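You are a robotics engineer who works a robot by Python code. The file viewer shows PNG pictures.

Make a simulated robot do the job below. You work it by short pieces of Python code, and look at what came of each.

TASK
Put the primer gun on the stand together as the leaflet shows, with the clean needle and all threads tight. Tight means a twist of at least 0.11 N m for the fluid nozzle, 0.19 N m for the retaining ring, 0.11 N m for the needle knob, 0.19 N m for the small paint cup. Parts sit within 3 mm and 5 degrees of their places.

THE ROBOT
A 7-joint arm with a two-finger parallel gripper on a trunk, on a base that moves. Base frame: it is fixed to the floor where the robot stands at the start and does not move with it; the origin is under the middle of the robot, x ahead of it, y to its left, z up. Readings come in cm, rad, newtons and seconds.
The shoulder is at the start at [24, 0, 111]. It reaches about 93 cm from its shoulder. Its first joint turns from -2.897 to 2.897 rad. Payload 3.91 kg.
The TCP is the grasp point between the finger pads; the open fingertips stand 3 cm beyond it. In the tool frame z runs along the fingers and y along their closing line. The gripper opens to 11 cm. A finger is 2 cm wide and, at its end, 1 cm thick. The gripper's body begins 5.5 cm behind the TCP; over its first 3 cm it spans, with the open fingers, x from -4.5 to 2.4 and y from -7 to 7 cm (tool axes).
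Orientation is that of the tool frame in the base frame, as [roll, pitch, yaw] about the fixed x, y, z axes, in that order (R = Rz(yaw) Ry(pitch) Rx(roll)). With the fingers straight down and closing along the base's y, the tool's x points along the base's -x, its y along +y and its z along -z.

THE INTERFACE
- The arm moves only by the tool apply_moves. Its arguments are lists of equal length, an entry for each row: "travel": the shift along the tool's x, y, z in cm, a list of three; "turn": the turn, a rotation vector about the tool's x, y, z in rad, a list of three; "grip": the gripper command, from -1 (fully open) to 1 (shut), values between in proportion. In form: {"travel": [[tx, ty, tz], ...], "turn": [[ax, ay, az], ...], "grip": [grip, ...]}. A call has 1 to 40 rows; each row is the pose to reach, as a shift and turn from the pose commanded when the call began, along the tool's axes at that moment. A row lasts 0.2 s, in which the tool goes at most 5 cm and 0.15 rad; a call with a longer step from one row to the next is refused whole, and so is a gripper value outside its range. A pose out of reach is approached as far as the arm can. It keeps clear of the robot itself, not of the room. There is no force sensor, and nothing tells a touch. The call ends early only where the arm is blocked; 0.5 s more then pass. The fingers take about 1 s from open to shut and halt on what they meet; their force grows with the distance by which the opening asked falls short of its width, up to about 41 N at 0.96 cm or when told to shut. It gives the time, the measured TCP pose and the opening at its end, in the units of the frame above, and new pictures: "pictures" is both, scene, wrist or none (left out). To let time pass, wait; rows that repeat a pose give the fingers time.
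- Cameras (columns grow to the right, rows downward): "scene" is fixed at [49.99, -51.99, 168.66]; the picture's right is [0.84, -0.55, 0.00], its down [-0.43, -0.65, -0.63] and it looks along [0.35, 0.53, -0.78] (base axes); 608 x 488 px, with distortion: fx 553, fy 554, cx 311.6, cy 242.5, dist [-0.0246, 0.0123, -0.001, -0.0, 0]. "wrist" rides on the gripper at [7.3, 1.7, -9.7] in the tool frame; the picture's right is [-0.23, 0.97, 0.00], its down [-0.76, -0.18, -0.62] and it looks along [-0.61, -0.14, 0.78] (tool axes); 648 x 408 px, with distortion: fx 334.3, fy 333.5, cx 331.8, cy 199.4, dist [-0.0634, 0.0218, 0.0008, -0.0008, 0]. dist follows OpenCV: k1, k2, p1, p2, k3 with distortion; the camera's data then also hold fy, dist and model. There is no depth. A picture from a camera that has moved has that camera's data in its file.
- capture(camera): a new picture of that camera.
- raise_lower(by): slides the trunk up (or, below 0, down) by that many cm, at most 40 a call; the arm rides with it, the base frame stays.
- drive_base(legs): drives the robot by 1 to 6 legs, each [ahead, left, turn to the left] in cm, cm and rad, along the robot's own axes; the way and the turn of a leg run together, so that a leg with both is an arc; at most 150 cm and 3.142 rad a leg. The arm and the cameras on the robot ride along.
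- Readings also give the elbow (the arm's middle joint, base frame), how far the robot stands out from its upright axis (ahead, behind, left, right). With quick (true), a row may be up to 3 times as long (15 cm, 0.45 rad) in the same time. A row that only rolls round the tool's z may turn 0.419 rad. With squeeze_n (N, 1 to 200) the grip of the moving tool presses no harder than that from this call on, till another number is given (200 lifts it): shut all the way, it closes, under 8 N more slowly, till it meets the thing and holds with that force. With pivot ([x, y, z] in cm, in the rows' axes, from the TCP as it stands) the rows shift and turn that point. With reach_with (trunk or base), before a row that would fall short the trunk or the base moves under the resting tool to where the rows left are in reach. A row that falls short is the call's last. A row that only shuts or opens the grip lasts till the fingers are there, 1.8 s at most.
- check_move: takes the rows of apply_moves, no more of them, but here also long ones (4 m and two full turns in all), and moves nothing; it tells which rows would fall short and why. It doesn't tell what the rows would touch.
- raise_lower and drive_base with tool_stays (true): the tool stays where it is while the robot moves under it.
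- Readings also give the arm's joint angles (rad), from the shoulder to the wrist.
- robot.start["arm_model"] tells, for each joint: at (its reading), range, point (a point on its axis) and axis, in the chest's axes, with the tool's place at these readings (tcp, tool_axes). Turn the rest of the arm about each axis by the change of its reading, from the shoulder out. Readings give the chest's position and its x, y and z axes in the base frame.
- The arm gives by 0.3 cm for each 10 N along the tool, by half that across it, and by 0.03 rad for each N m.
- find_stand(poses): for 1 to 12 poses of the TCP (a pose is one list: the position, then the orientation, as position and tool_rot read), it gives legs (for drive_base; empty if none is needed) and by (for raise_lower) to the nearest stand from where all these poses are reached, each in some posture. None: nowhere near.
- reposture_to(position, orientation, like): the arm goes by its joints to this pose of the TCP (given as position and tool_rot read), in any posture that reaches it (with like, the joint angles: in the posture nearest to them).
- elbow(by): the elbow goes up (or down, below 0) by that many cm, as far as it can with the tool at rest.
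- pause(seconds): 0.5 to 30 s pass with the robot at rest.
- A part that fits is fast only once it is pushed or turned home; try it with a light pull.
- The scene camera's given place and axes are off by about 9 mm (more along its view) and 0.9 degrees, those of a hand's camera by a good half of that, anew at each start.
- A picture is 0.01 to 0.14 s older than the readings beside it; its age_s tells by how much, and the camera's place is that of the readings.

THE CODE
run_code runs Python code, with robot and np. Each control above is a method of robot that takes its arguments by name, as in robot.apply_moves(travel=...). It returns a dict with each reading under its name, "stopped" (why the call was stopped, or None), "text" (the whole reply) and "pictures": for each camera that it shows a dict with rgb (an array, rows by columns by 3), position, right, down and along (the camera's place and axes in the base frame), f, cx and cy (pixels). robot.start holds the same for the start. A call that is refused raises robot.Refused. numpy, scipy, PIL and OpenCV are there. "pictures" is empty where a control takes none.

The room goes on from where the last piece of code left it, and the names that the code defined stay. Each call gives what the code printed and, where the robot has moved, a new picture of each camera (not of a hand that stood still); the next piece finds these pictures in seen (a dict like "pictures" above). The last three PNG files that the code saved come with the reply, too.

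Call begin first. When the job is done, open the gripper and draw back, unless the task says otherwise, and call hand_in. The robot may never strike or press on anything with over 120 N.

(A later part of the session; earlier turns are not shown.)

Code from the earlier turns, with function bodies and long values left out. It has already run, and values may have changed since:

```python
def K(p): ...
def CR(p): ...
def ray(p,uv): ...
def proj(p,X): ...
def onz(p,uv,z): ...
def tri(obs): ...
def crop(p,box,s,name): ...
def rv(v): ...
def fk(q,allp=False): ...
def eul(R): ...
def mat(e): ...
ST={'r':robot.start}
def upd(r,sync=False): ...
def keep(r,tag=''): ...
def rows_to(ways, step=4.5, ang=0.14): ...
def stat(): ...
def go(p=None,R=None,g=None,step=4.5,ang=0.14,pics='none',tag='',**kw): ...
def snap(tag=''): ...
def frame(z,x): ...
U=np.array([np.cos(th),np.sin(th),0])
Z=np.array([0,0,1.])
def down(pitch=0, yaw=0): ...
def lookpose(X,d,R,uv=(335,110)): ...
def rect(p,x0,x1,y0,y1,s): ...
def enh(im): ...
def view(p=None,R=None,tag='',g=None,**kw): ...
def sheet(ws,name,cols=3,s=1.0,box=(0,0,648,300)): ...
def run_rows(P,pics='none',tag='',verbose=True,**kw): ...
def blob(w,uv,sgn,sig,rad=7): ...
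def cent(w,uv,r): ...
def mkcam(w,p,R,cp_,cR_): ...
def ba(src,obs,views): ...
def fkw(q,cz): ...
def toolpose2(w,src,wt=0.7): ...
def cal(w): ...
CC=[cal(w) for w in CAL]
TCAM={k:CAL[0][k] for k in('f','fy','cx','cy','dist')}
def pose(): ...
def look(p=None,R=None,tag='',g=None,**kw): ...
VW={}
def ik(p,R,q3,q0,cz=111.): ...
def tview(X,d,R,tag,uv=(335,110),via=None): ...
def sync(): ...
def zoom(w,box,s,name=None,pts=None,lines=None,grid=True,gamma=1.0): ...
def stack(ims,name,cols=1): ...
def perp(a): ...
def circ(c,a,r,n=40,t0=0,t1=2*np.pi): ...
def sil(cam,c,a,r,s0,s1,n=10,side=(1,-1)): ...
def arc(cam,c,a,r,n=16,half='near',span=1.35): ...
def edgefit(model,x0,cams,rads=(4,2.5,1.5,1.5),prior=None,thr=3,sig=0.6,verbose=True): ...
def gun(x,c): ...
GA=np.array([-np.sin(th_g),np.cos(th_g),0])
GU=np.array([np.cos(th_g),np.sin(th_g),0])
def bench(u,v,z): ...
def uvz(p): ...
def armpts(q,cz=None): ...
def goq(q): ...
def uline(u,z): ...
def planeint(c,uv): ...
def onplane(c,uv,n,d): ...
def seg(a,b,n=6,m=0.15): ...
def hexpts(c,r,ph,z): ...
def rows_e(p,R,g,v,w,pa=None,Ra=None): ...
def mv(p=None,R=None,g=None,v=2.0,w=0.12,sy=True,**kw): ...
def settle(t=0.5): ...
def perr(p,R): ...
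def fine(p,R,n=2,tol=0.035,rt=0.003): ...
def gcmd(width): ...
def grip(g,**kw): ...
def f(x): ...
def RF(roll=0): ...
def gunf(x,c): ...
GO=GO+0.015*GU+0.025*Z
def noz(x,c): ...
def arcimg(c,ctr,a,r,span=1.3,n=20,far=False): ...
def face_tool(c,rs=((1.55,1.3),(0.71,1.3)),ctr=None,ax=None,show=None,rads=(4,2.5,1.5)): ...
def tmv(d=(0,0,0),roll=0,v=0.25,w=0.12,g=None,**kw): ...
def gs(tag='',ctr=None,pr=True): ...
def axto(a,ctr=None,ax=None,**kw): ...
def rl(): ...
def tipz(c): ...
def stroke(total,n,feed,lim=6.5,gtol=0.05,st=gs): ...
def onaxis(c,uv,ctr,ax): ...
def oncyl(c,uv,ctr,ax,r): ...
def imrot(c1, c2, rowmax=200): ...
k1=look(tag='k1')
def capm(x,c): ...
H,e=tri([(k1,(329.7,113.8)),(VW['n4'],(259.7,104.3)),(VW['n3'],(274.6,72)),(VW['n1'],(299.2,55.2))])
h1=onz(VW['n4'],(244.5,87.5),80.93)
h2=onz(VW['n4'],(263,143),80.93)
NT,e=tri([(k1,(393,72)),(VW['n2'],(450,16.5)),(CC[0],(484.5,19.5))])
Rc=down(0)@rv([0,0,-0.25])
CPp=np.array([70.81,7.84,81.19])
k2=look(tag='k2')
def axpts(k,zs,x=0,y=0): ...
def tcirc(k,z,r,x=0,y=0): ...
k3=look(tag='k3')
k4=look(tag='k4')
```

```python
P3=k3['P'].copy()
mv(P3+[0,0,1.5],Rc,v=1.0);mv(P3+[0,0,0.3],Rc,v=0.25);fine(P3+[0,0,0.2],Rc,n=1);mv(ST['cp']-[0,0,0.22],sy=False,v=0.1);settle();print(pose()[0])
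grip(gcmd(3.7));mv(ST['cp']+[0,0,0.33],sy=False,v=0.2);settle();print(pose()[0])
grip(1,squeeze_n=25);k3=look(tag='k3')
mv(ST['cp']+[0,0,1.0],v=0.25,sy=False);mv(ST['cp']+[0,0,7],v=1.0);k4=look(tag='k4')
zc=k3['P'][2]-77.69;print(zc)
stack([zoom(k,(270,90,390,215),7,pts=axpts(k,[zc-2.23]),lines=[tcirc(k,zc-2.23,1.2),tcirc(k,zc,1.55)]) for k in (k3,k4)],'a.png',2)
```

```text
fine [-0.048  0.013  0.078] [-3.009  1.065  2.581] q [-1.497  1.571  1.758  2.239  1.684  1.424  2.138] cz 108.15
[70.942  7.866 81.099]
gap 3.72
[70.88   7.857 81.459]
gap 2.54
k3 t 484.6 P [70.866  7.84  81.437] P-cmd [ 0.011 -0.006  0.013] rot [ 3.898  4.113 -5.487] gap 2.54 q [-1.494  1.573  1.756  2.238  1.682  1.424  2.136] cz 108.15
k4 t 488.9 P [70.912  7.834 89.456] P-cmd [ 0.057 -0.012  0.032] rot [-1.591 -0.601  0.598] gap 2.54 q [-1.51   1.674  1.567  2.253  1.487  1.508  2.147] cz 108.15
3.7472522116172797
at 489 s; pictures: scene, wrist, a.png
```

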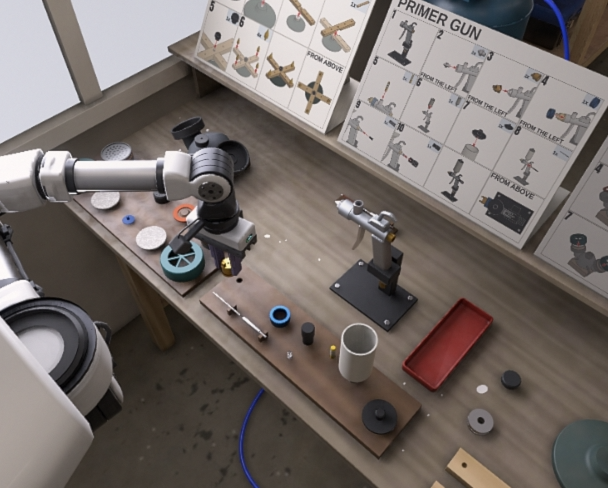

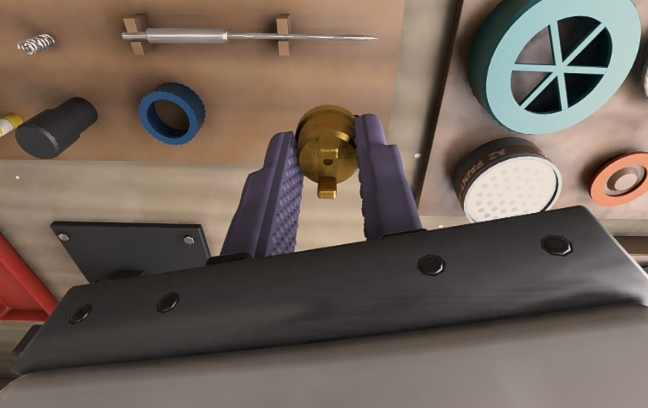

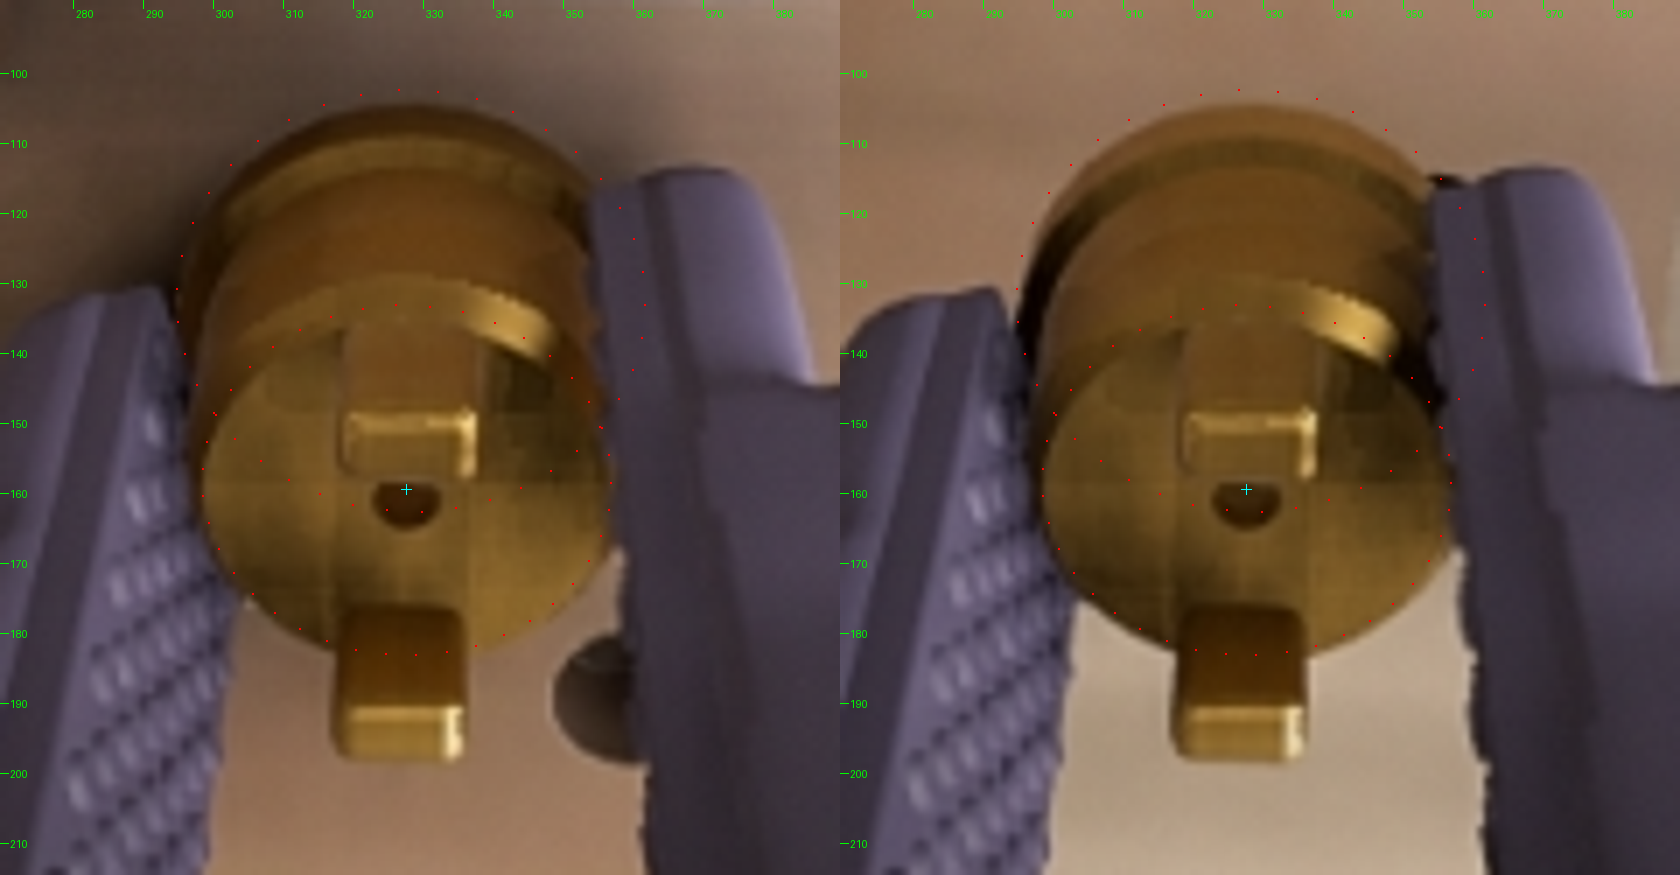

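```python
hn=onplane(TCAM,(328,153),[0,0,1],0.5);hf=onplane(TCAM,(326.7,194.3),[0,0,1],0.5);ha=np.arctan2(*(hn-hf)[[1,0]]);print(hn,hf,ha,onplane(TCAM,(327.5,160.7),[0,0,1],1.52))
rollc=np.pi/2-ha
mv(bench(78,-9,98),down(0)@rv([0,0,-0.6]),v=2.0)
mv(GO+GA*11+Z*4,rv(U*0.5)@RF(0.5),v=2.5)
mv(GO+GA*9,RF(rollc),v=1.2);mv(GO+GA*7.5,RF(rollc),v=0.5);fine(GO+GA*7.5,RF(rollc));print(uvz(np.array(ST['r']['elbow'])))
k5=look(tag='k5');t=face_tool(k5,((1.55,1.3),),show='a.png')
```

```text
[0.87  0.241 0.5  ] [-0.995 -0.269  0.5  ] 0.2669642900177833 [-0.06 -0.02  1.52]
fine [ 0.    -0.103 -0.03 ] [-6.559  0.911 -0.255] q [-1.066  1.033  1.093  1.222  0.665  1.613  2.674] cz 108.03
[53.939  2.044 90.82 ]
k5 t 500.5 P [90.353  9.144 96.027] P-cmd [-0.028 -0.005 -0.082] rot [ 3.488 -0.461  1.311] gap 2.54 q [-1.066  1.033  1.093  1.222  0.665  1.613  2.674] cz 108.03
target in tool [-0.041  0.045  7.384] shift [-0.009 -0.002 -0.024]
at 501 s; pictures: scene, wrist, a.png
```

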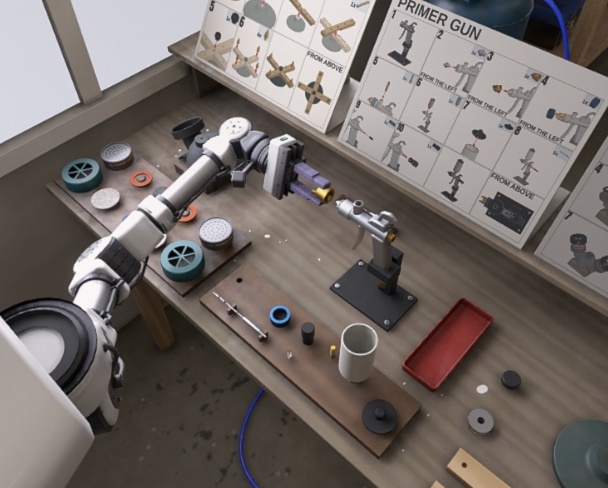

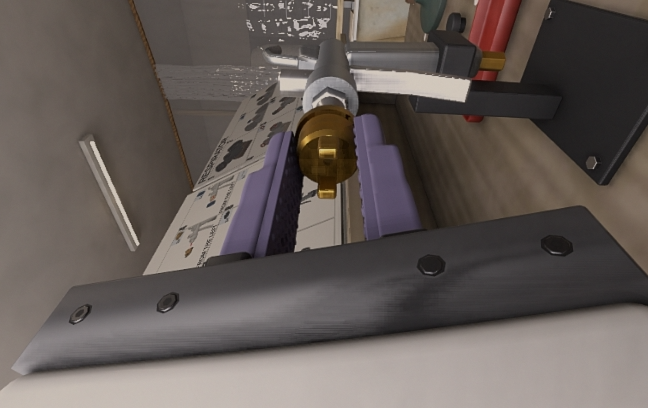

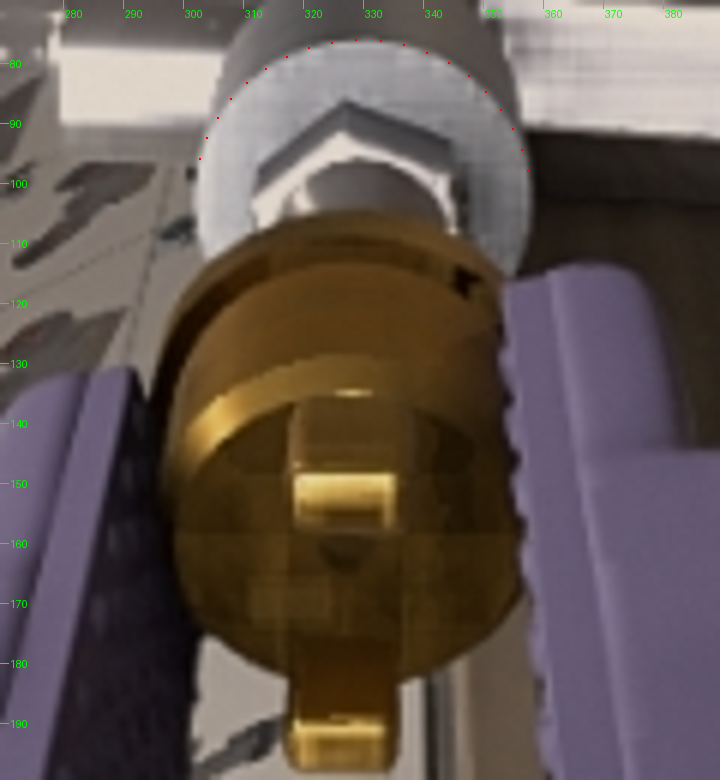

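```python
def amv(da,d=(0,0,0),ax=None,v=0.25,**kw):
    ax=GA if ax is None else ax
    return mv(ST['cp']+ax*da+ST['cR']@np.array(d,float),sy=False,v=v,**kw)
amv(-2.2,(0.02,0.06,0));k6=look(tag='k6');t=face_tool(k6,((1.55,1.0),))
amv(-0.3,(t[0]+0.06,t[1]+0.02,0));settle();a0,l0=gs()
for k in range(14):
    amv(-0.15);settle();a_,l=gs(str(k))
    if l-l0>0.22: break
k7=look(tag='k7');stack([zoom(k,(270,70,390,210),6) for k in (k6,k7)],'a.png',2)
```

```text
k6 t 503.4 P [90.877  7.035 95.927] P-cmd [-0.028  0.023 -0.13 ] rot [ 3.4   -0.399  1.469] gap 2.54 q [-1.063  1.011  1.1    1.279  0.682  1.566  2.655] cz 108.03
target in tool [-0.085 -0.02   5.21 ] shift [ 0.022  0.006 -0.086]
 cmd a 4.88 | a 4.824 u -0.045 z -0.046 | lag -0.057 | roll 1.301 rlag [ 3.5 -0.9  1.4] q7 2.651 gap 2.54 cz 108.03
0 cmd a 4.73 | a 4.711 u -0.079 z -0.098 | lag -0.020 | roll 1.300 rlag [4.  0.6 0.5] q7 2.649 gap 2.54 cz 108.03
1 cmd a 4.58 | a 4.589 u -0.098 z -0.070 | lag 0.008 | roll 1.301 rlag [ 3.5 -0.4  1.6] q7 2.649 gap 2.54 cz 108.03
2 cmd a 4.43 | a 4.455 u -0.069 z -0.008 | lag 0.024 | roll 1.301 rlag [ 3.9 -1.   1.3] q7 2.646 gap 2.54 cz 108.03
3 cmd a 4.28 | a 4.375 u -0.029 z -0.007 | lag 0.094 | roll 1.302 rlag [3.  0.2 1.9] q7 2.648 gap 2.54 cz 108.03
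4 cmd a 4.13 | a 4.173 u -0.039 z -0.009 | lag 0.042 | roll 1.303 rlag [ 3.2 -1.   2.9] q7 2.646 gap 2.54 cz 108.03
5 cmd a 3.98 | a 4.047 u -0.027 z -0.057 | lag 0.066 | roll 1.301 rlag [ 4.4 -1.2  0.8] q7 2.644 gap 2.54 cz 108.03
6 cmd a 3.83 | a 3.860 u -0.038 z -0.043 | lag 0.029 | roll 1.300 rlag [ 4.1 -0.7  0.5] q7 2.642 gap 2.54 cz 108.03
7 cmd a 3.68 | a 3.821 u -0.018 z -0.065 | lag 0.140 | roll 1.301 rlag [ 3.9 -2.2  0.7] q7 2.642 gap 2.54 cz 108.03
8 cmd a 3.53 | a 3.851 u -0.028 z -0.063 | lag 0.320 | roll 1.300 rlag [ 2.6 -1.7  0.6] q7 2.642 gap 2.54 cz 108.03
k7 t 514.0 P [91.253  5.727 96.005] P-cmd [-0.093  0.306 -0.046] rot [ 2.439 -1.588  0.688] gap 2.54 q [-1.058  0.998  1.103  1.311  0.695  1.536  2.642] cz 108.03
at 514 s; pictures: scene, wrist, a.png
```

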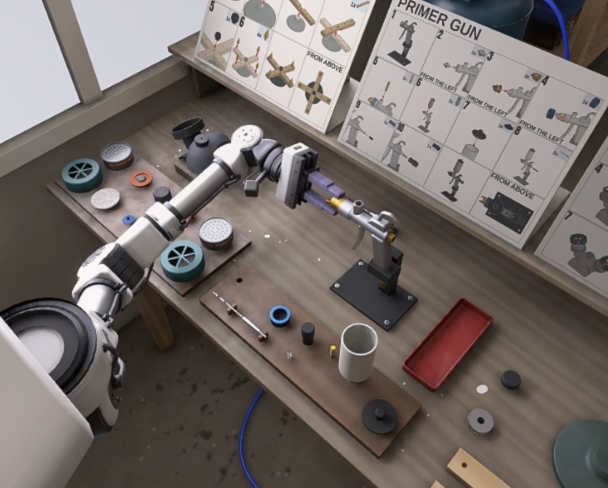

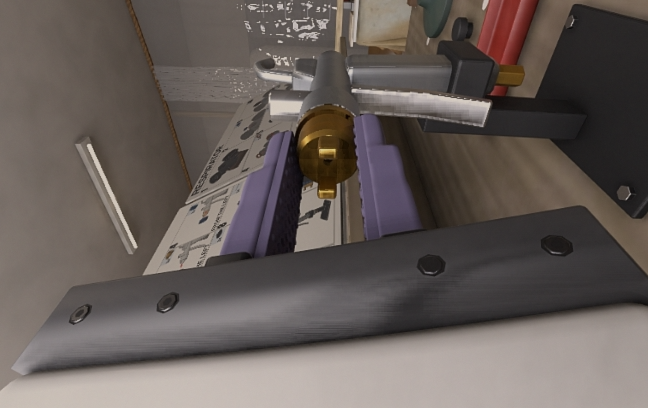

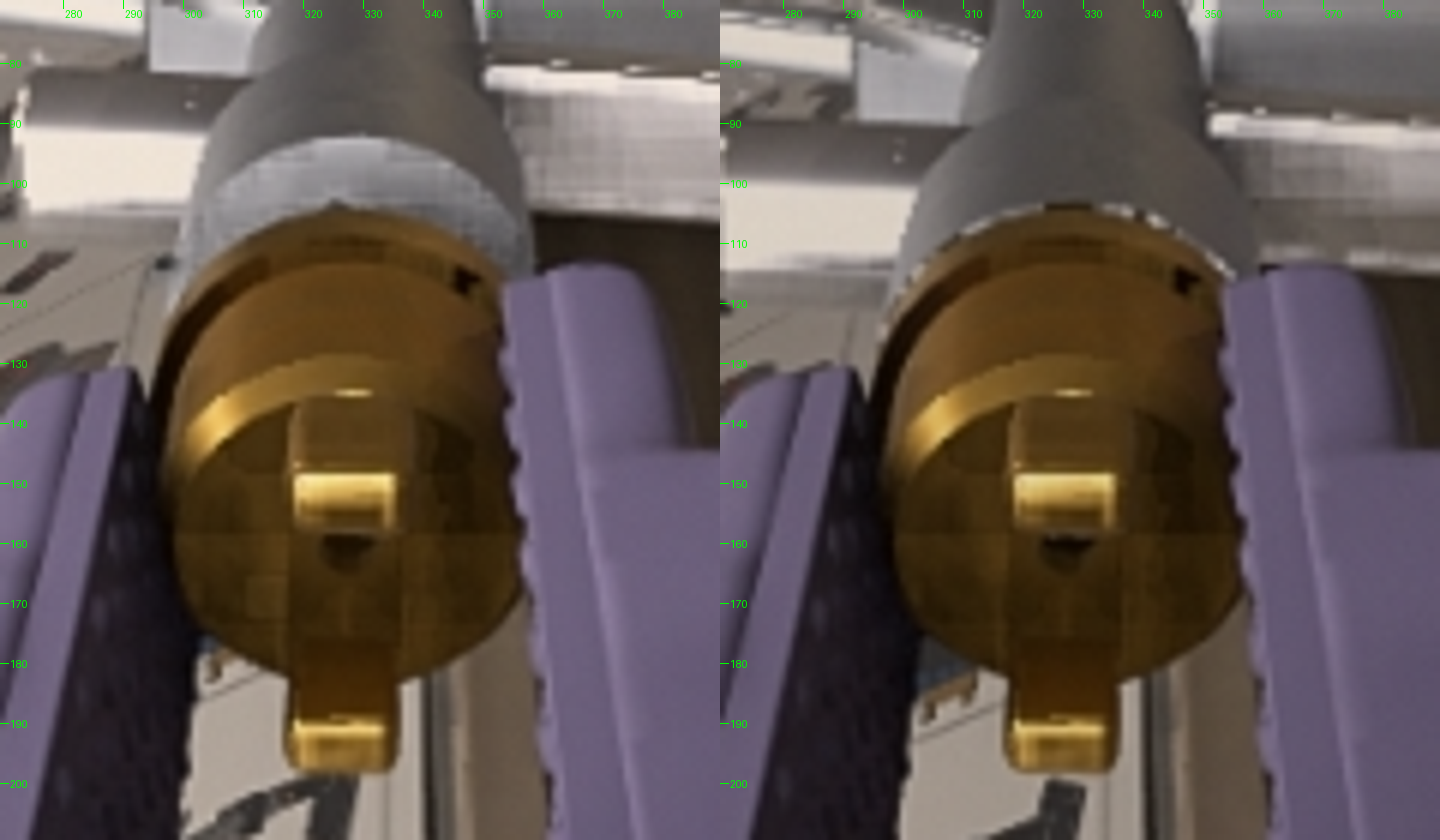

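```python
for k in range(2):
    amv(-0.15);settle();gs('push')
k8=look(tag='k8')
amv(0.55);settle();gs('neutral')
for k in range(3):
    amv(0.06);settle();gs('pull')
k9=look(tag='k9');stack([zoom(k,(285,85,375,135),8) for k in (k7,k8,k9)],'a.png',1)
```

```text
push cmd a 3.38 | a 3.820 u -0.016 z -0.047 | lag 0.439 | roll 1.301 rlag [ 3.6 -4.2  1. ] q7 2.641 gap 2.54 cz 108.03
push cmd a 3.23 | a 3.776 u -0.045 z -0.025 | lag 0.544 | roll 1.300 rlag [ 3.  -3.1  0.4] q7 2.639 gap 2.54 cz 108.02
k8 t 516.3 P [91.247  5.635 96.017] P-cmd [-0.175  0.503 -0.034] rot [ 2.738 -2.88   0.469] gap 2.54 q [-1.059  0.997  1.103  1.316  0.696  1.532  2.639] cz 108.02
neutral cmd a 3.78 | a 3.863 u -0.075 z -0.062 | lag 0.082 | roll 1.302 rlag [ 2.4 -0.6  2.3] q7 2.642 gap 2.54 cz 108.00
pull cmd a 3.84 | a 3.863 u -0.075 z -0.062 | lag 0.022 | roll 1.302 rlag [ 2.4 -0.6  2.3] q7 2.642 gap 2.54 cz 108.00
pull cmd a 3.90 | a 3.908 u -0.059 z -0.052 | lag 0.006 | roll 1.302 rlag [ 3.1 -1.5  2.4] q7 2.642 gap 2.54 cz 108.00
pull cmd a 3.96 | a 3.885 u -0.072 z -0.040 | lag -0.076 | roll 1.303 rlag [ 2.8 -0.9  2.9] q7 2.642 gap 2.54 cz 108.00
k9 t 520.9 P [91.175  5.77  96.049] P-cmd [-0.062 -0.068 -0.002] rot [ 3.119 -1.621  2.994] gap 2.54 q [-1.059  0.997  1.1    1.312  0.696  1.538  2.642] cz 108.0
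at 521 s; pictures: scene, wrist, a.png
```

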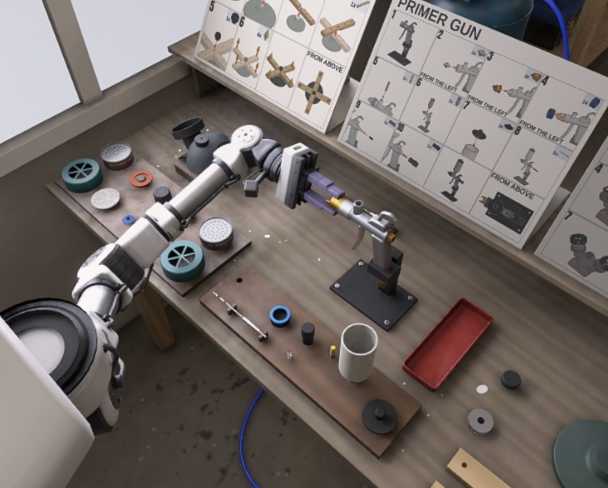

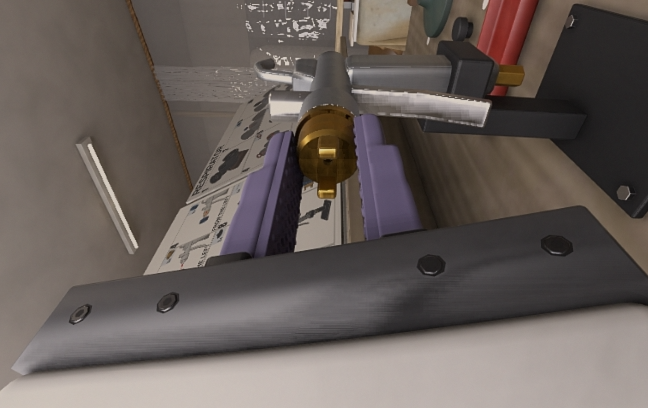

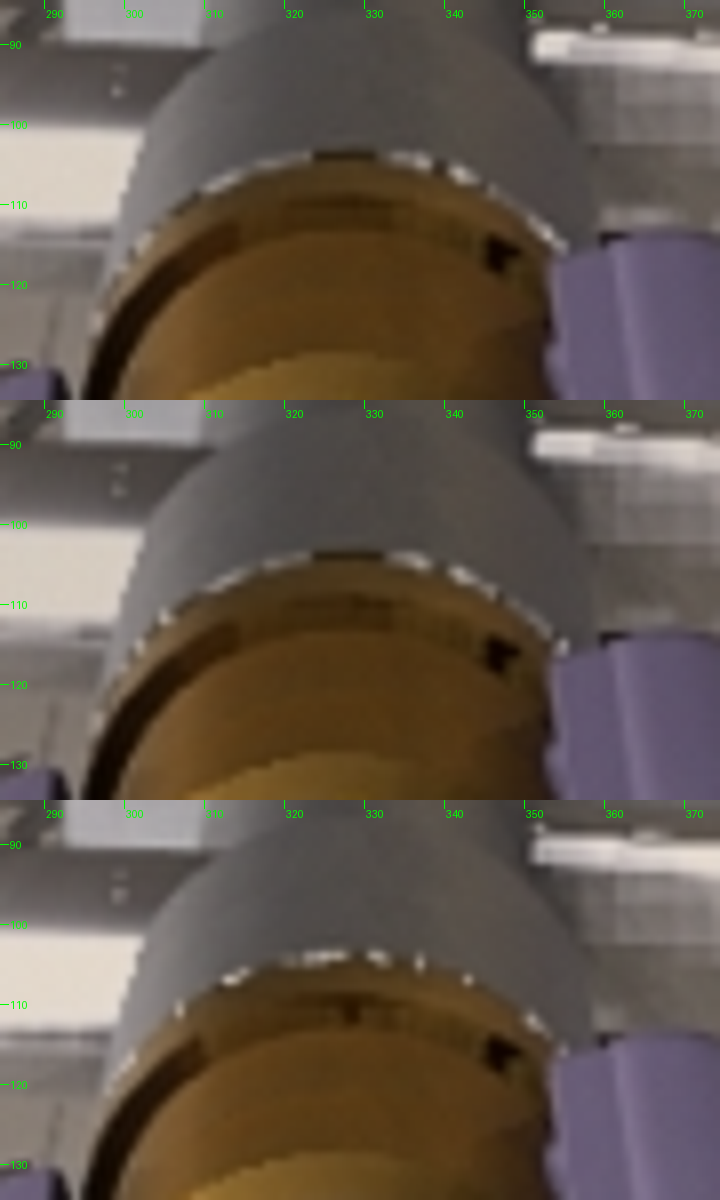

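```python
amv(-0.4);settle();gs('push');amv(0.2);settle();gs()
grip(gcmd(4.5));k10=look(tag='k10');amv(3.0,v=0.4)
mv(GO+GA*10-GU*4.5,rv(Z*0.5)@RF(1.0),g=gcmd(8),v=1.0,w=0.08)
a=look(tag='side2');print(uvz(np.array(ST['r']['elbow'])))
hp=[GO+GA*3.2+GU*s_*0.96 for s_ in (1,-1)]
stack([zoom(k10,(260,60,400,220),5),zoom(a,(260,20,400,150),6,lines=[circ(GO,GA,1.55),circ(GO+GA*2.2,GA,1.2)],pts=hp)],'a.png',2)
```

```text
push cmd a 3.56 | a 3.868 u -0.074 z -0.103 | lag 0.307 | roll 1.301 rlag [ 2.7 -1.3  1.4] q7 2.641 gap 2.54 cz 108.00
 cmd a 3.76 | a 3.868 u -0.074 z -0.103 | lag 0.107 | roll 1.302 rlag [ 2.7 -1.3  2.2] q7 2.642 gap 2.54 cz 108.00
gap 4.55
k10 t 524.9 P [91.273  5.723 96.008] P-cmd [-0.015  0.079 -0.043] rot [ 3.006 -2.723  3.526] gap 4.55 q [-1.056  0.997  1.098  1.311  0.698  1.536  2.642] cz 108.0
side2 t 530.0 P [85.334 10.46  96.143] P-cmd [-0.035 -0.083  0.102] rot [-4.109 -0.871 -0.593] gap 8.04 q [-1.52   0.873  1.265  1.759  0.871  1.103  2.169] cz 108.14
[40.758  4.036 86.18 ]
at 530 s; pictures: scene, wrist, a.png
```

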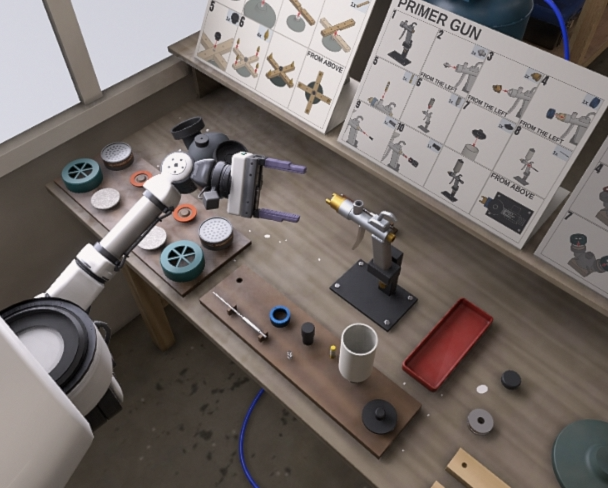

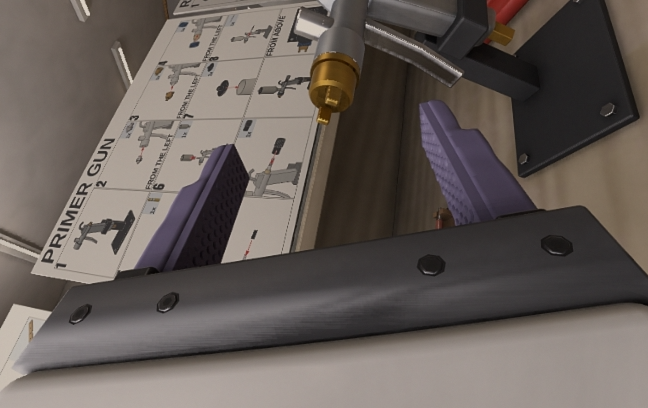

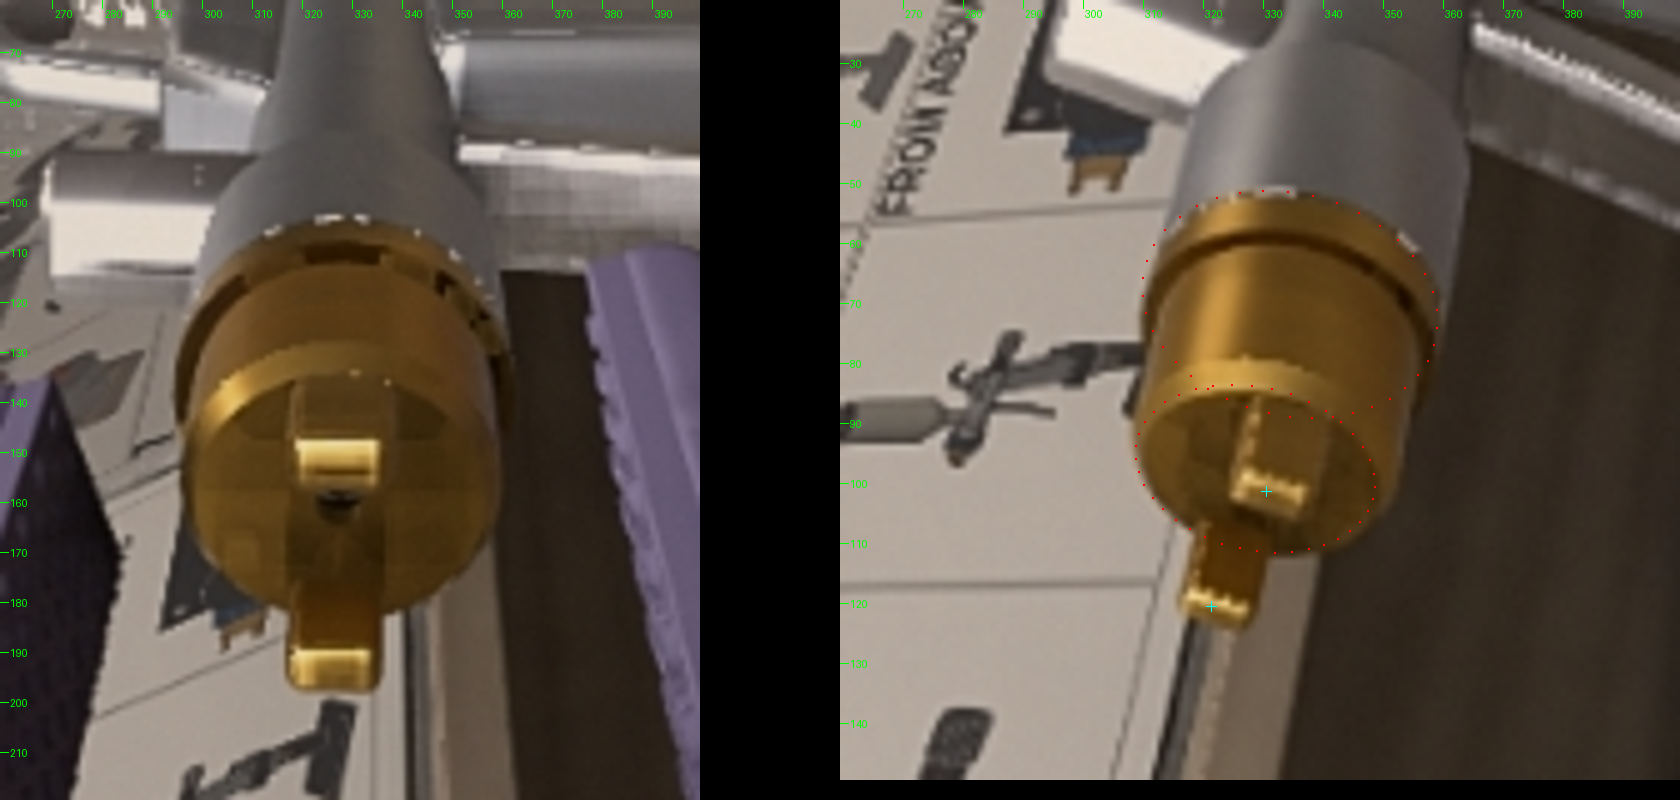

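```python
X,e=tri([(VW['k1'],(125,101)),(VW['k2'],(99,195)),(VW['n2'],(146,87)),(VW['n3'],(100,156))]);print(X,e)
def ringm(x,c):
    o=np.array([x[0],x[1],0]);ro,ri,zt,zb=x[2:6]
    return [circ(o+Z*zt,Z,ri,30),circ(o+Z*zt,Z,ro,36),arc(c,o+Z*zb,Z,ro,14,'near',1.2)]
cs=[VW[k] for k in('k1','k2','n2','n3','k4')]
xr=edgefit(ringm,[X[0],X[1],1.95,1.38,X[2],77.72],cs)
stack([zoom(c,tuple(int(v) for v in np.r_[proj(c,X)[0]-[60,65],proj(c,X)[0]+[60,45]]),4,lines=ringm(xr,c)) for c in cs],'a.png',3)
mv(GO+GA*12+Z*4,rv(U*0.5)@RF(0.3),v=1.5)
mv(bench(76,-12,98),down(0)@rv([0,0,-0.8]),g=gcmd(5.0),v=2.5)
```

```text
[75.606 -1.956 79.448] [array([ 0.3, -1.7]), array([-0.6,  1.1]), array([ 0.6, -0.4]), array([0.2, 1.1])]
fit [75.755 -1.937  1.897  1.382 79.483 77.75 ] med 0.34979887782410235 n 365 / 400
at 535 s; pictures: scene, wrist, a.png
```

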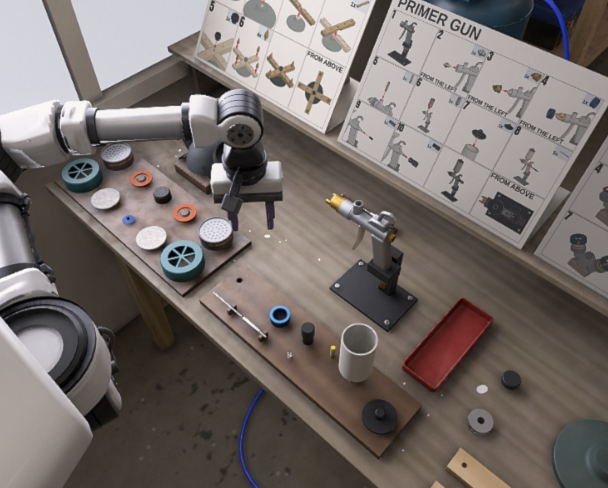

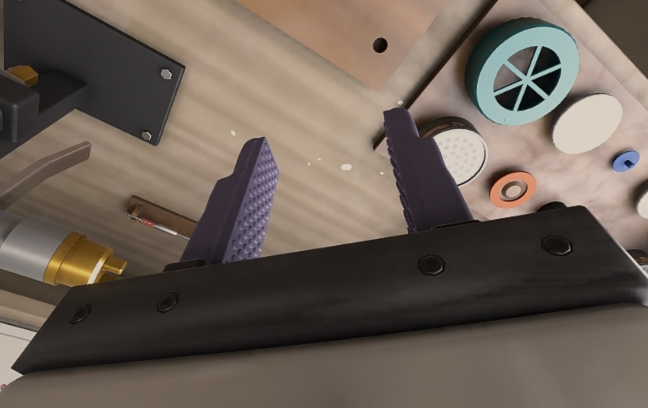

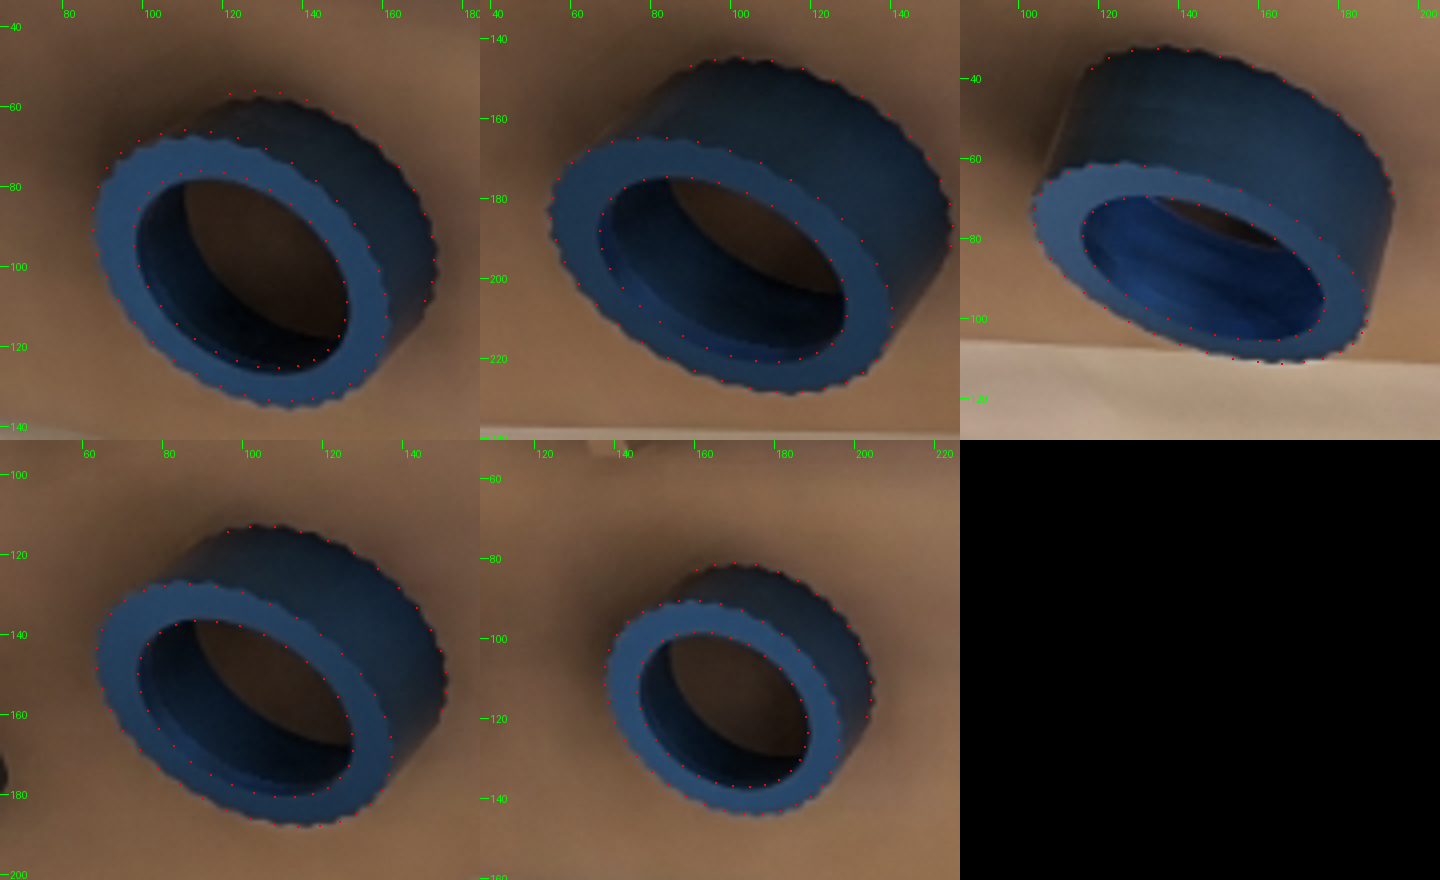

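```python
RP=np.array([75.755,-1.937,80.56+0.25]);Rr=down(0)@rv([0,0,-0.2])
mv(RP+[0,0,9],Rr,v=1.8);mv(RP+[0,0,3.5],Rr,v=0.7);fine(RP+[0,0,3.5],Rr)
r1=look(tag='r1')
x=edgefit(ringm,xr,[r1],prior=lambda x:(x[2:]-xr[2:])*100);RP[:2]=x[:2]
mv(RP+[0,0,0.5],Rr,v=0.35);mv(RP,Rr,v=0.2);fine(RP,Rr)
r2=look(tag='r2')
def intool(c,z,rs,show=None,x0=(0,0),rads=(4,2.5,1.5)):
    T_=dict(TCAM);T_['rgb']=c['rgb'];ez=np.array([0,0,1.])
    mdl=lambda x,c:[arc(c,np.array([x[0],x[1],z+dz]),ez,r,20,h,sp) for r,dz,h,sp in rs]
    x=edgefit(mdl,x0,[T_],rads=rads,verbose=False);print('in tool',x)
    if show: zoom(T_,(260,80,400,220),6,show,lines=mdl(x,T_))
    return x
zr=r2['P'][2]-79.48;print(zr)
RS=((1.385,0,'near',1.3),(1.385,0,'far',1.2),(1.9,0,'near',0.8),(1.9,0,'far',0.7))
x=intool(r2,zr,RS,'a.png')
```

```text
fine [-0.1    0.004 -0.069] [-2.712  6.275 -2.542] q [-1.203  1.649  1.716  2.257  1.595  1.412  1.894] cz 108.32
r1 t 542.7 P [75.662 -1.953 84.261] P-cmd [ 0.011  0.026 -0.001] rot [0.97  3.101 7.246] gap 5.04 q [-1.203  1.649  1.716  2.257  1.595  1.412  1.894] cz 108.32
fit [75.727 -2.005  1.896  1.379 79.483 77.75 ] med 0.127339977163639 n 83 / 84
fine [-0.093 -0.156  0.057] [-0.65  -1.379  2.307] q [-1.189  1.611  1.799  2.25   1.684  1.367  1.871] cz 108.32
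r2 t 549.1 P [75.642 -2.173 80.876] P-cmd [-0.033 -0.021  0.017] rot [ 0.96  -5.432  0.134] gap 5.04 q [-1.189  1.611  1.799  2.25   1.684  1.367  1.871] cz 108.32
1.3963679393535102
in tool [-0.156  0.066]
at 549 s; pictures: scene, wrist, a.png
```

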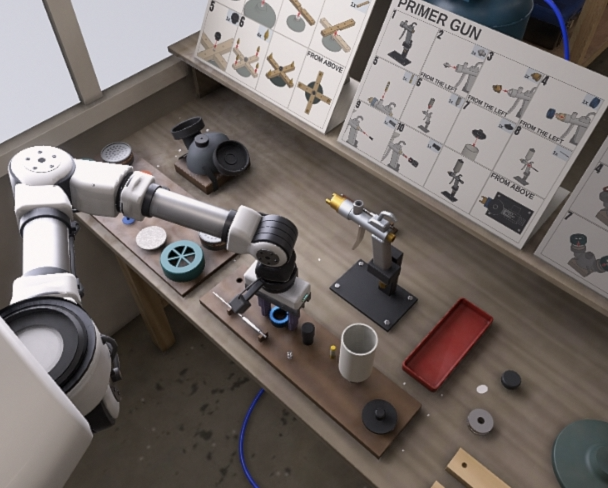

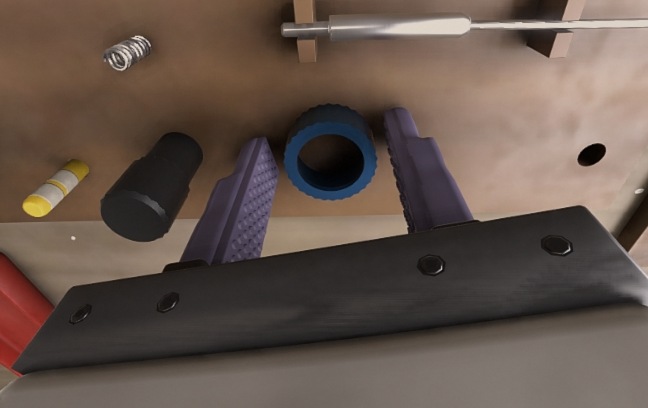

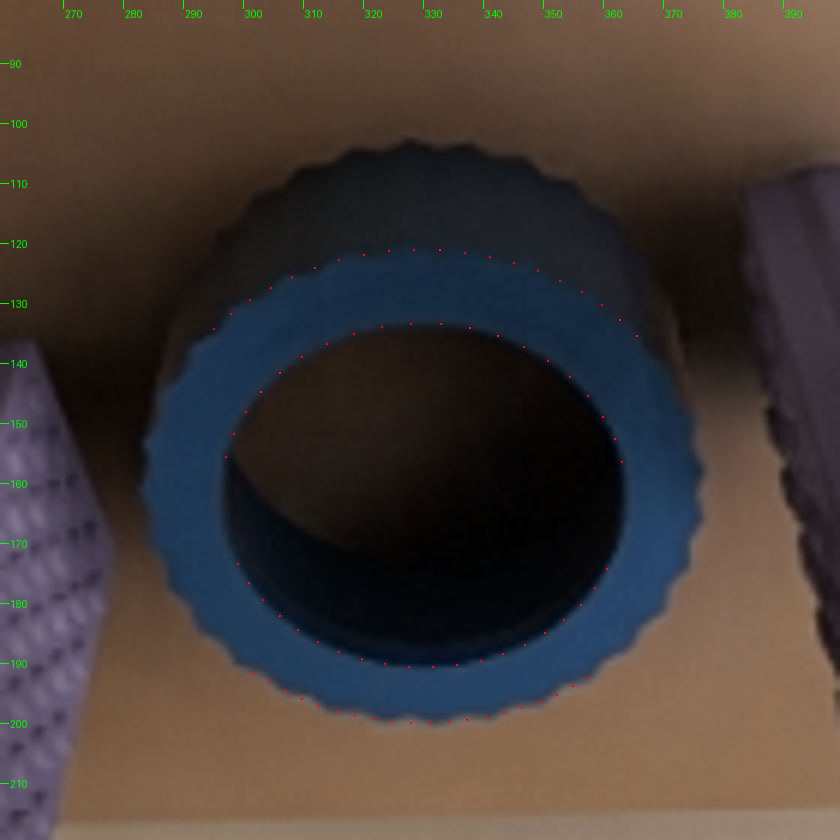

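```python
for i in range(3):
    tmv([x[0],x[1],0]);r2=look(tag='r2');x=intool(r2,r2['P'][2]-79.48,RS)
    if np.linalg.norm(x)<0.035: break
grip(1,squeeze_n=25);r3=look(tag='r3');zr=(r3['P'][2]+r2['P'][2])/2-79.48;x=intool(r3,zr,RS)
mv(ST['cp']+[0,0,1.0],v=0.25,sy=False);mv(ST['cp']+[0,0,8],v=1.2);r4=look(tag='r4');xring=intool(r4,zr,RS,'a.png');print(zr)
```

```text
r2 t 550.0 P [75.774 -1.934 80.938] P-cmd [-0.013  0.089  0.079] rot [-0.302 -6.464  0.082] gap 5.04 q [-1.19   1.613  1.798  2.244  1.682  1.367  1.878] cz 108.32
in tool [-0.018 -0.046]
r2 t 550.9 P [75.863 -1.988 80.878] P-cmd [0.04  0.069 0.019] rot [ 0.679 -5.912 -1.503] gap 5.04 q [-1.187  1.611  1.798  2.241  1.682  1.367  1.876] cz 108.32
in tool [0.066 0.052]
r2 t 551.9 P [75.752 -1.95  80.886] P-cmd [0.012 0.09  0.027] rot [-0.187 -7.225 -1.142] gap 5.04 q [-1.19   1.613  1.798  2.246  1.684  1.367  1.874] cz 108.32
in tool [-0.076  0.014]
gap 3.78
r3 t 554.1 P [75.733 -1.946 80.873] P-cmd [-0.007  0.093  0.013] rot [-0.588 -6.641 -1.179] gap 3.78 q [-1.19   1.613  1.799  2.246  1.684  1.367  1.874] cz 108.32
in tool [-0.071 -0.01 ]
r4 t 558.3 P [75.696 -1.981 89.826] P-cmd [-0.045  0.059 -0.033] rot [-0.63   0.67  -0.552] gap 3.78 q [-1.222  1.719  1.574  2.265  1.459  1.473  1.901] cz 108.13
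in tool [-0.065 -0.008]
1.399258052666525
at 558 s; pictures: scene, wrist, a.png
```

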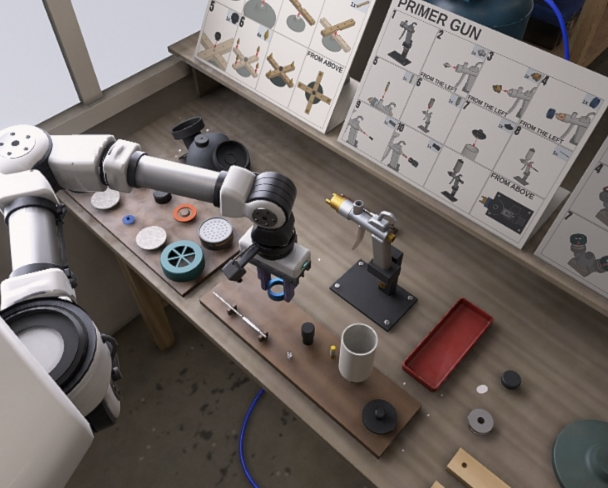

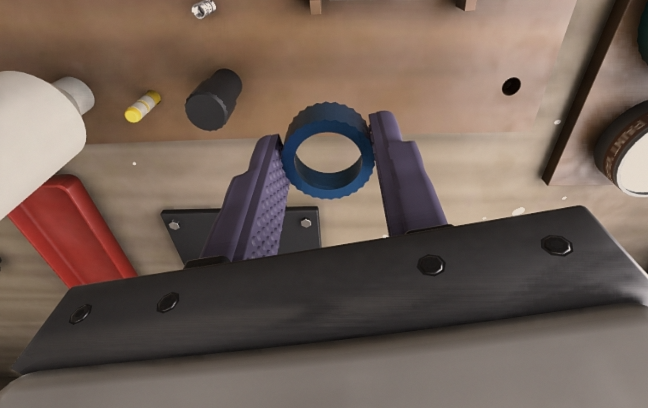

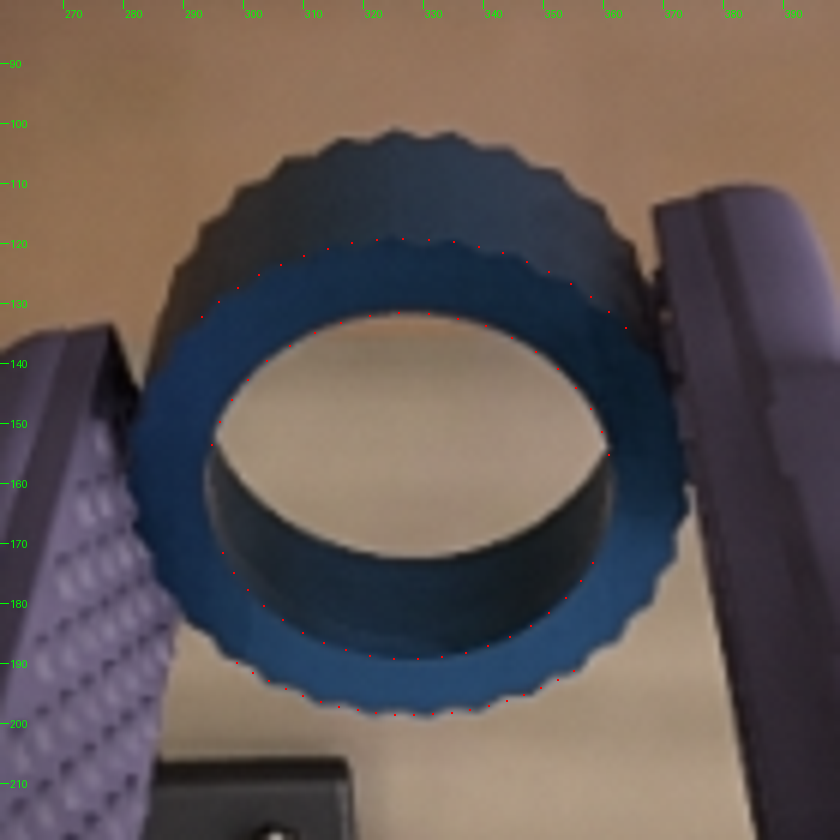

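```python
mv(bench(78,-10,99),down(0)@rv([0,0,-0.8]),v=2.0)
mv(GO+GA*12+Z*4,rv(U*0.5)@RF(-0.3),v=2.5)
mv(GO+GA*10,RF(-0.7),v=1.2);mv(GO+GA*8,RF(-0.7),v=0.5);fine(GO+GA*8,RF(-0.7),n=1)
r5=look(tag='r5');t=face_tool(r5,((1.55,1.3),),show='a.png');intool(r5,zr,RS,x0=xring)
```

```text
fine [-0.02   0.001 -0.074] [-2.018 10.911 -1.888] q [-1.136  1.248  1.456  1.196  0.342  1.525  0.874] cz 108.64
r5 t 569.5 P [90.236  9.726 95.977] P-cmd [-0.002 -0.015  0.006] rot [-2.178 -2.36  -7.48 ] gap 3.78 q [-1.136  1.248  1.456  1.196  0.342  1.525  0.874] cz 108.64
target in tool [-0.046 -0.015  7.977] shift [-0.032 -0.008 -0.114]
in tool [-0.066 -0.007]
at 570 s; pictures: scene, wrist, a.png
```

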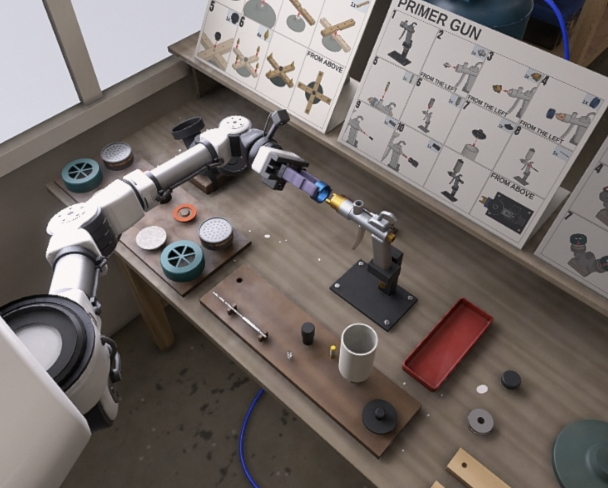

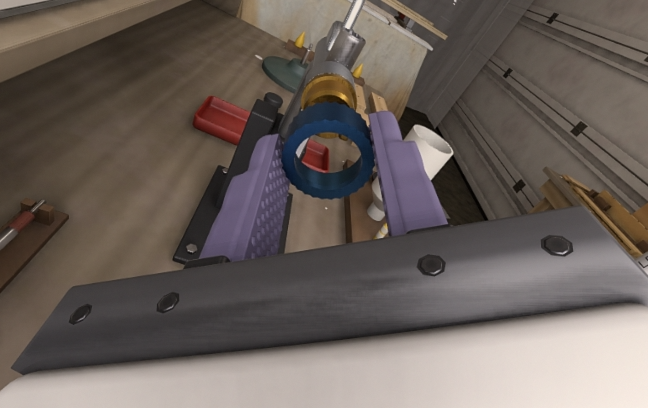

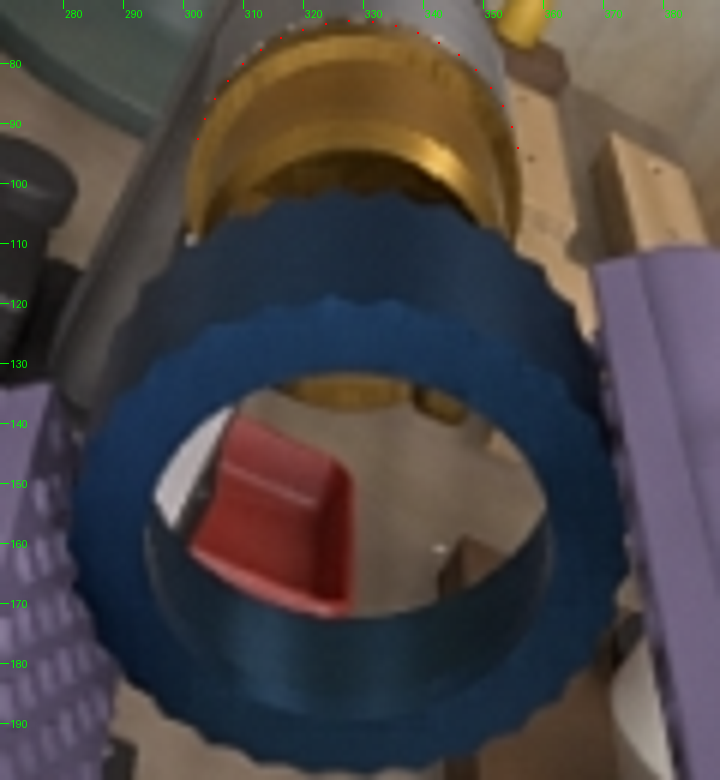

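```python
amv(-2.7,(t[0]-xring[0],t[1]-xring[1],0),v=0.3);r6=look(tag='r6');t=face_tool(r6,((1.55,1.0),))
amv(-0.7,(t[0]-xring[0],t[1]-xring[1],0));r7=look(tag='r7');t=face_tool(r7,((1.55,0.8),),rads=(2.5,1.5));a0,l0=gs()
stack([zoom(k,(270,70,390,210),6) for k in (r6,r7)],'a.png',2)
```

```text
r6 t 572.6 P [90.918  7.207 95.9  ] P-cmd [-0.021  0.074 -0.081] rot [-1.778 -2.897 -6.149] gap 3.78 q [-1.134  1.234  1.459  1.265  0.356  1.457  0.86 ] cz 108.64
target in tool [-0.021 -0.     5.367] shift [-0.002 -0.    -0.165]
r7 t 574.2 P [91.113  6.477 96.074] P-cmd [-0.026  0.015  0.056] rot [-2.392 -1.128 -6.296] gap 3.78 q [-1.133  1.23   1.459  1.283  0.358  1.438  0.855] cz 108.64
target in tool [-0.141 -0.064  4.611] shift [-0.023 -0.006 -0.113]
 cmd a 4.59 | a 4.631 u -0.002 z -0.014 | lag 0.041 | roll -0.710 rlag [-2.3 -0.6 -6.2] q7 0.855 gap 3.78 cz 108.64
at 574 s; pictures: scene, wrist, a.png
```

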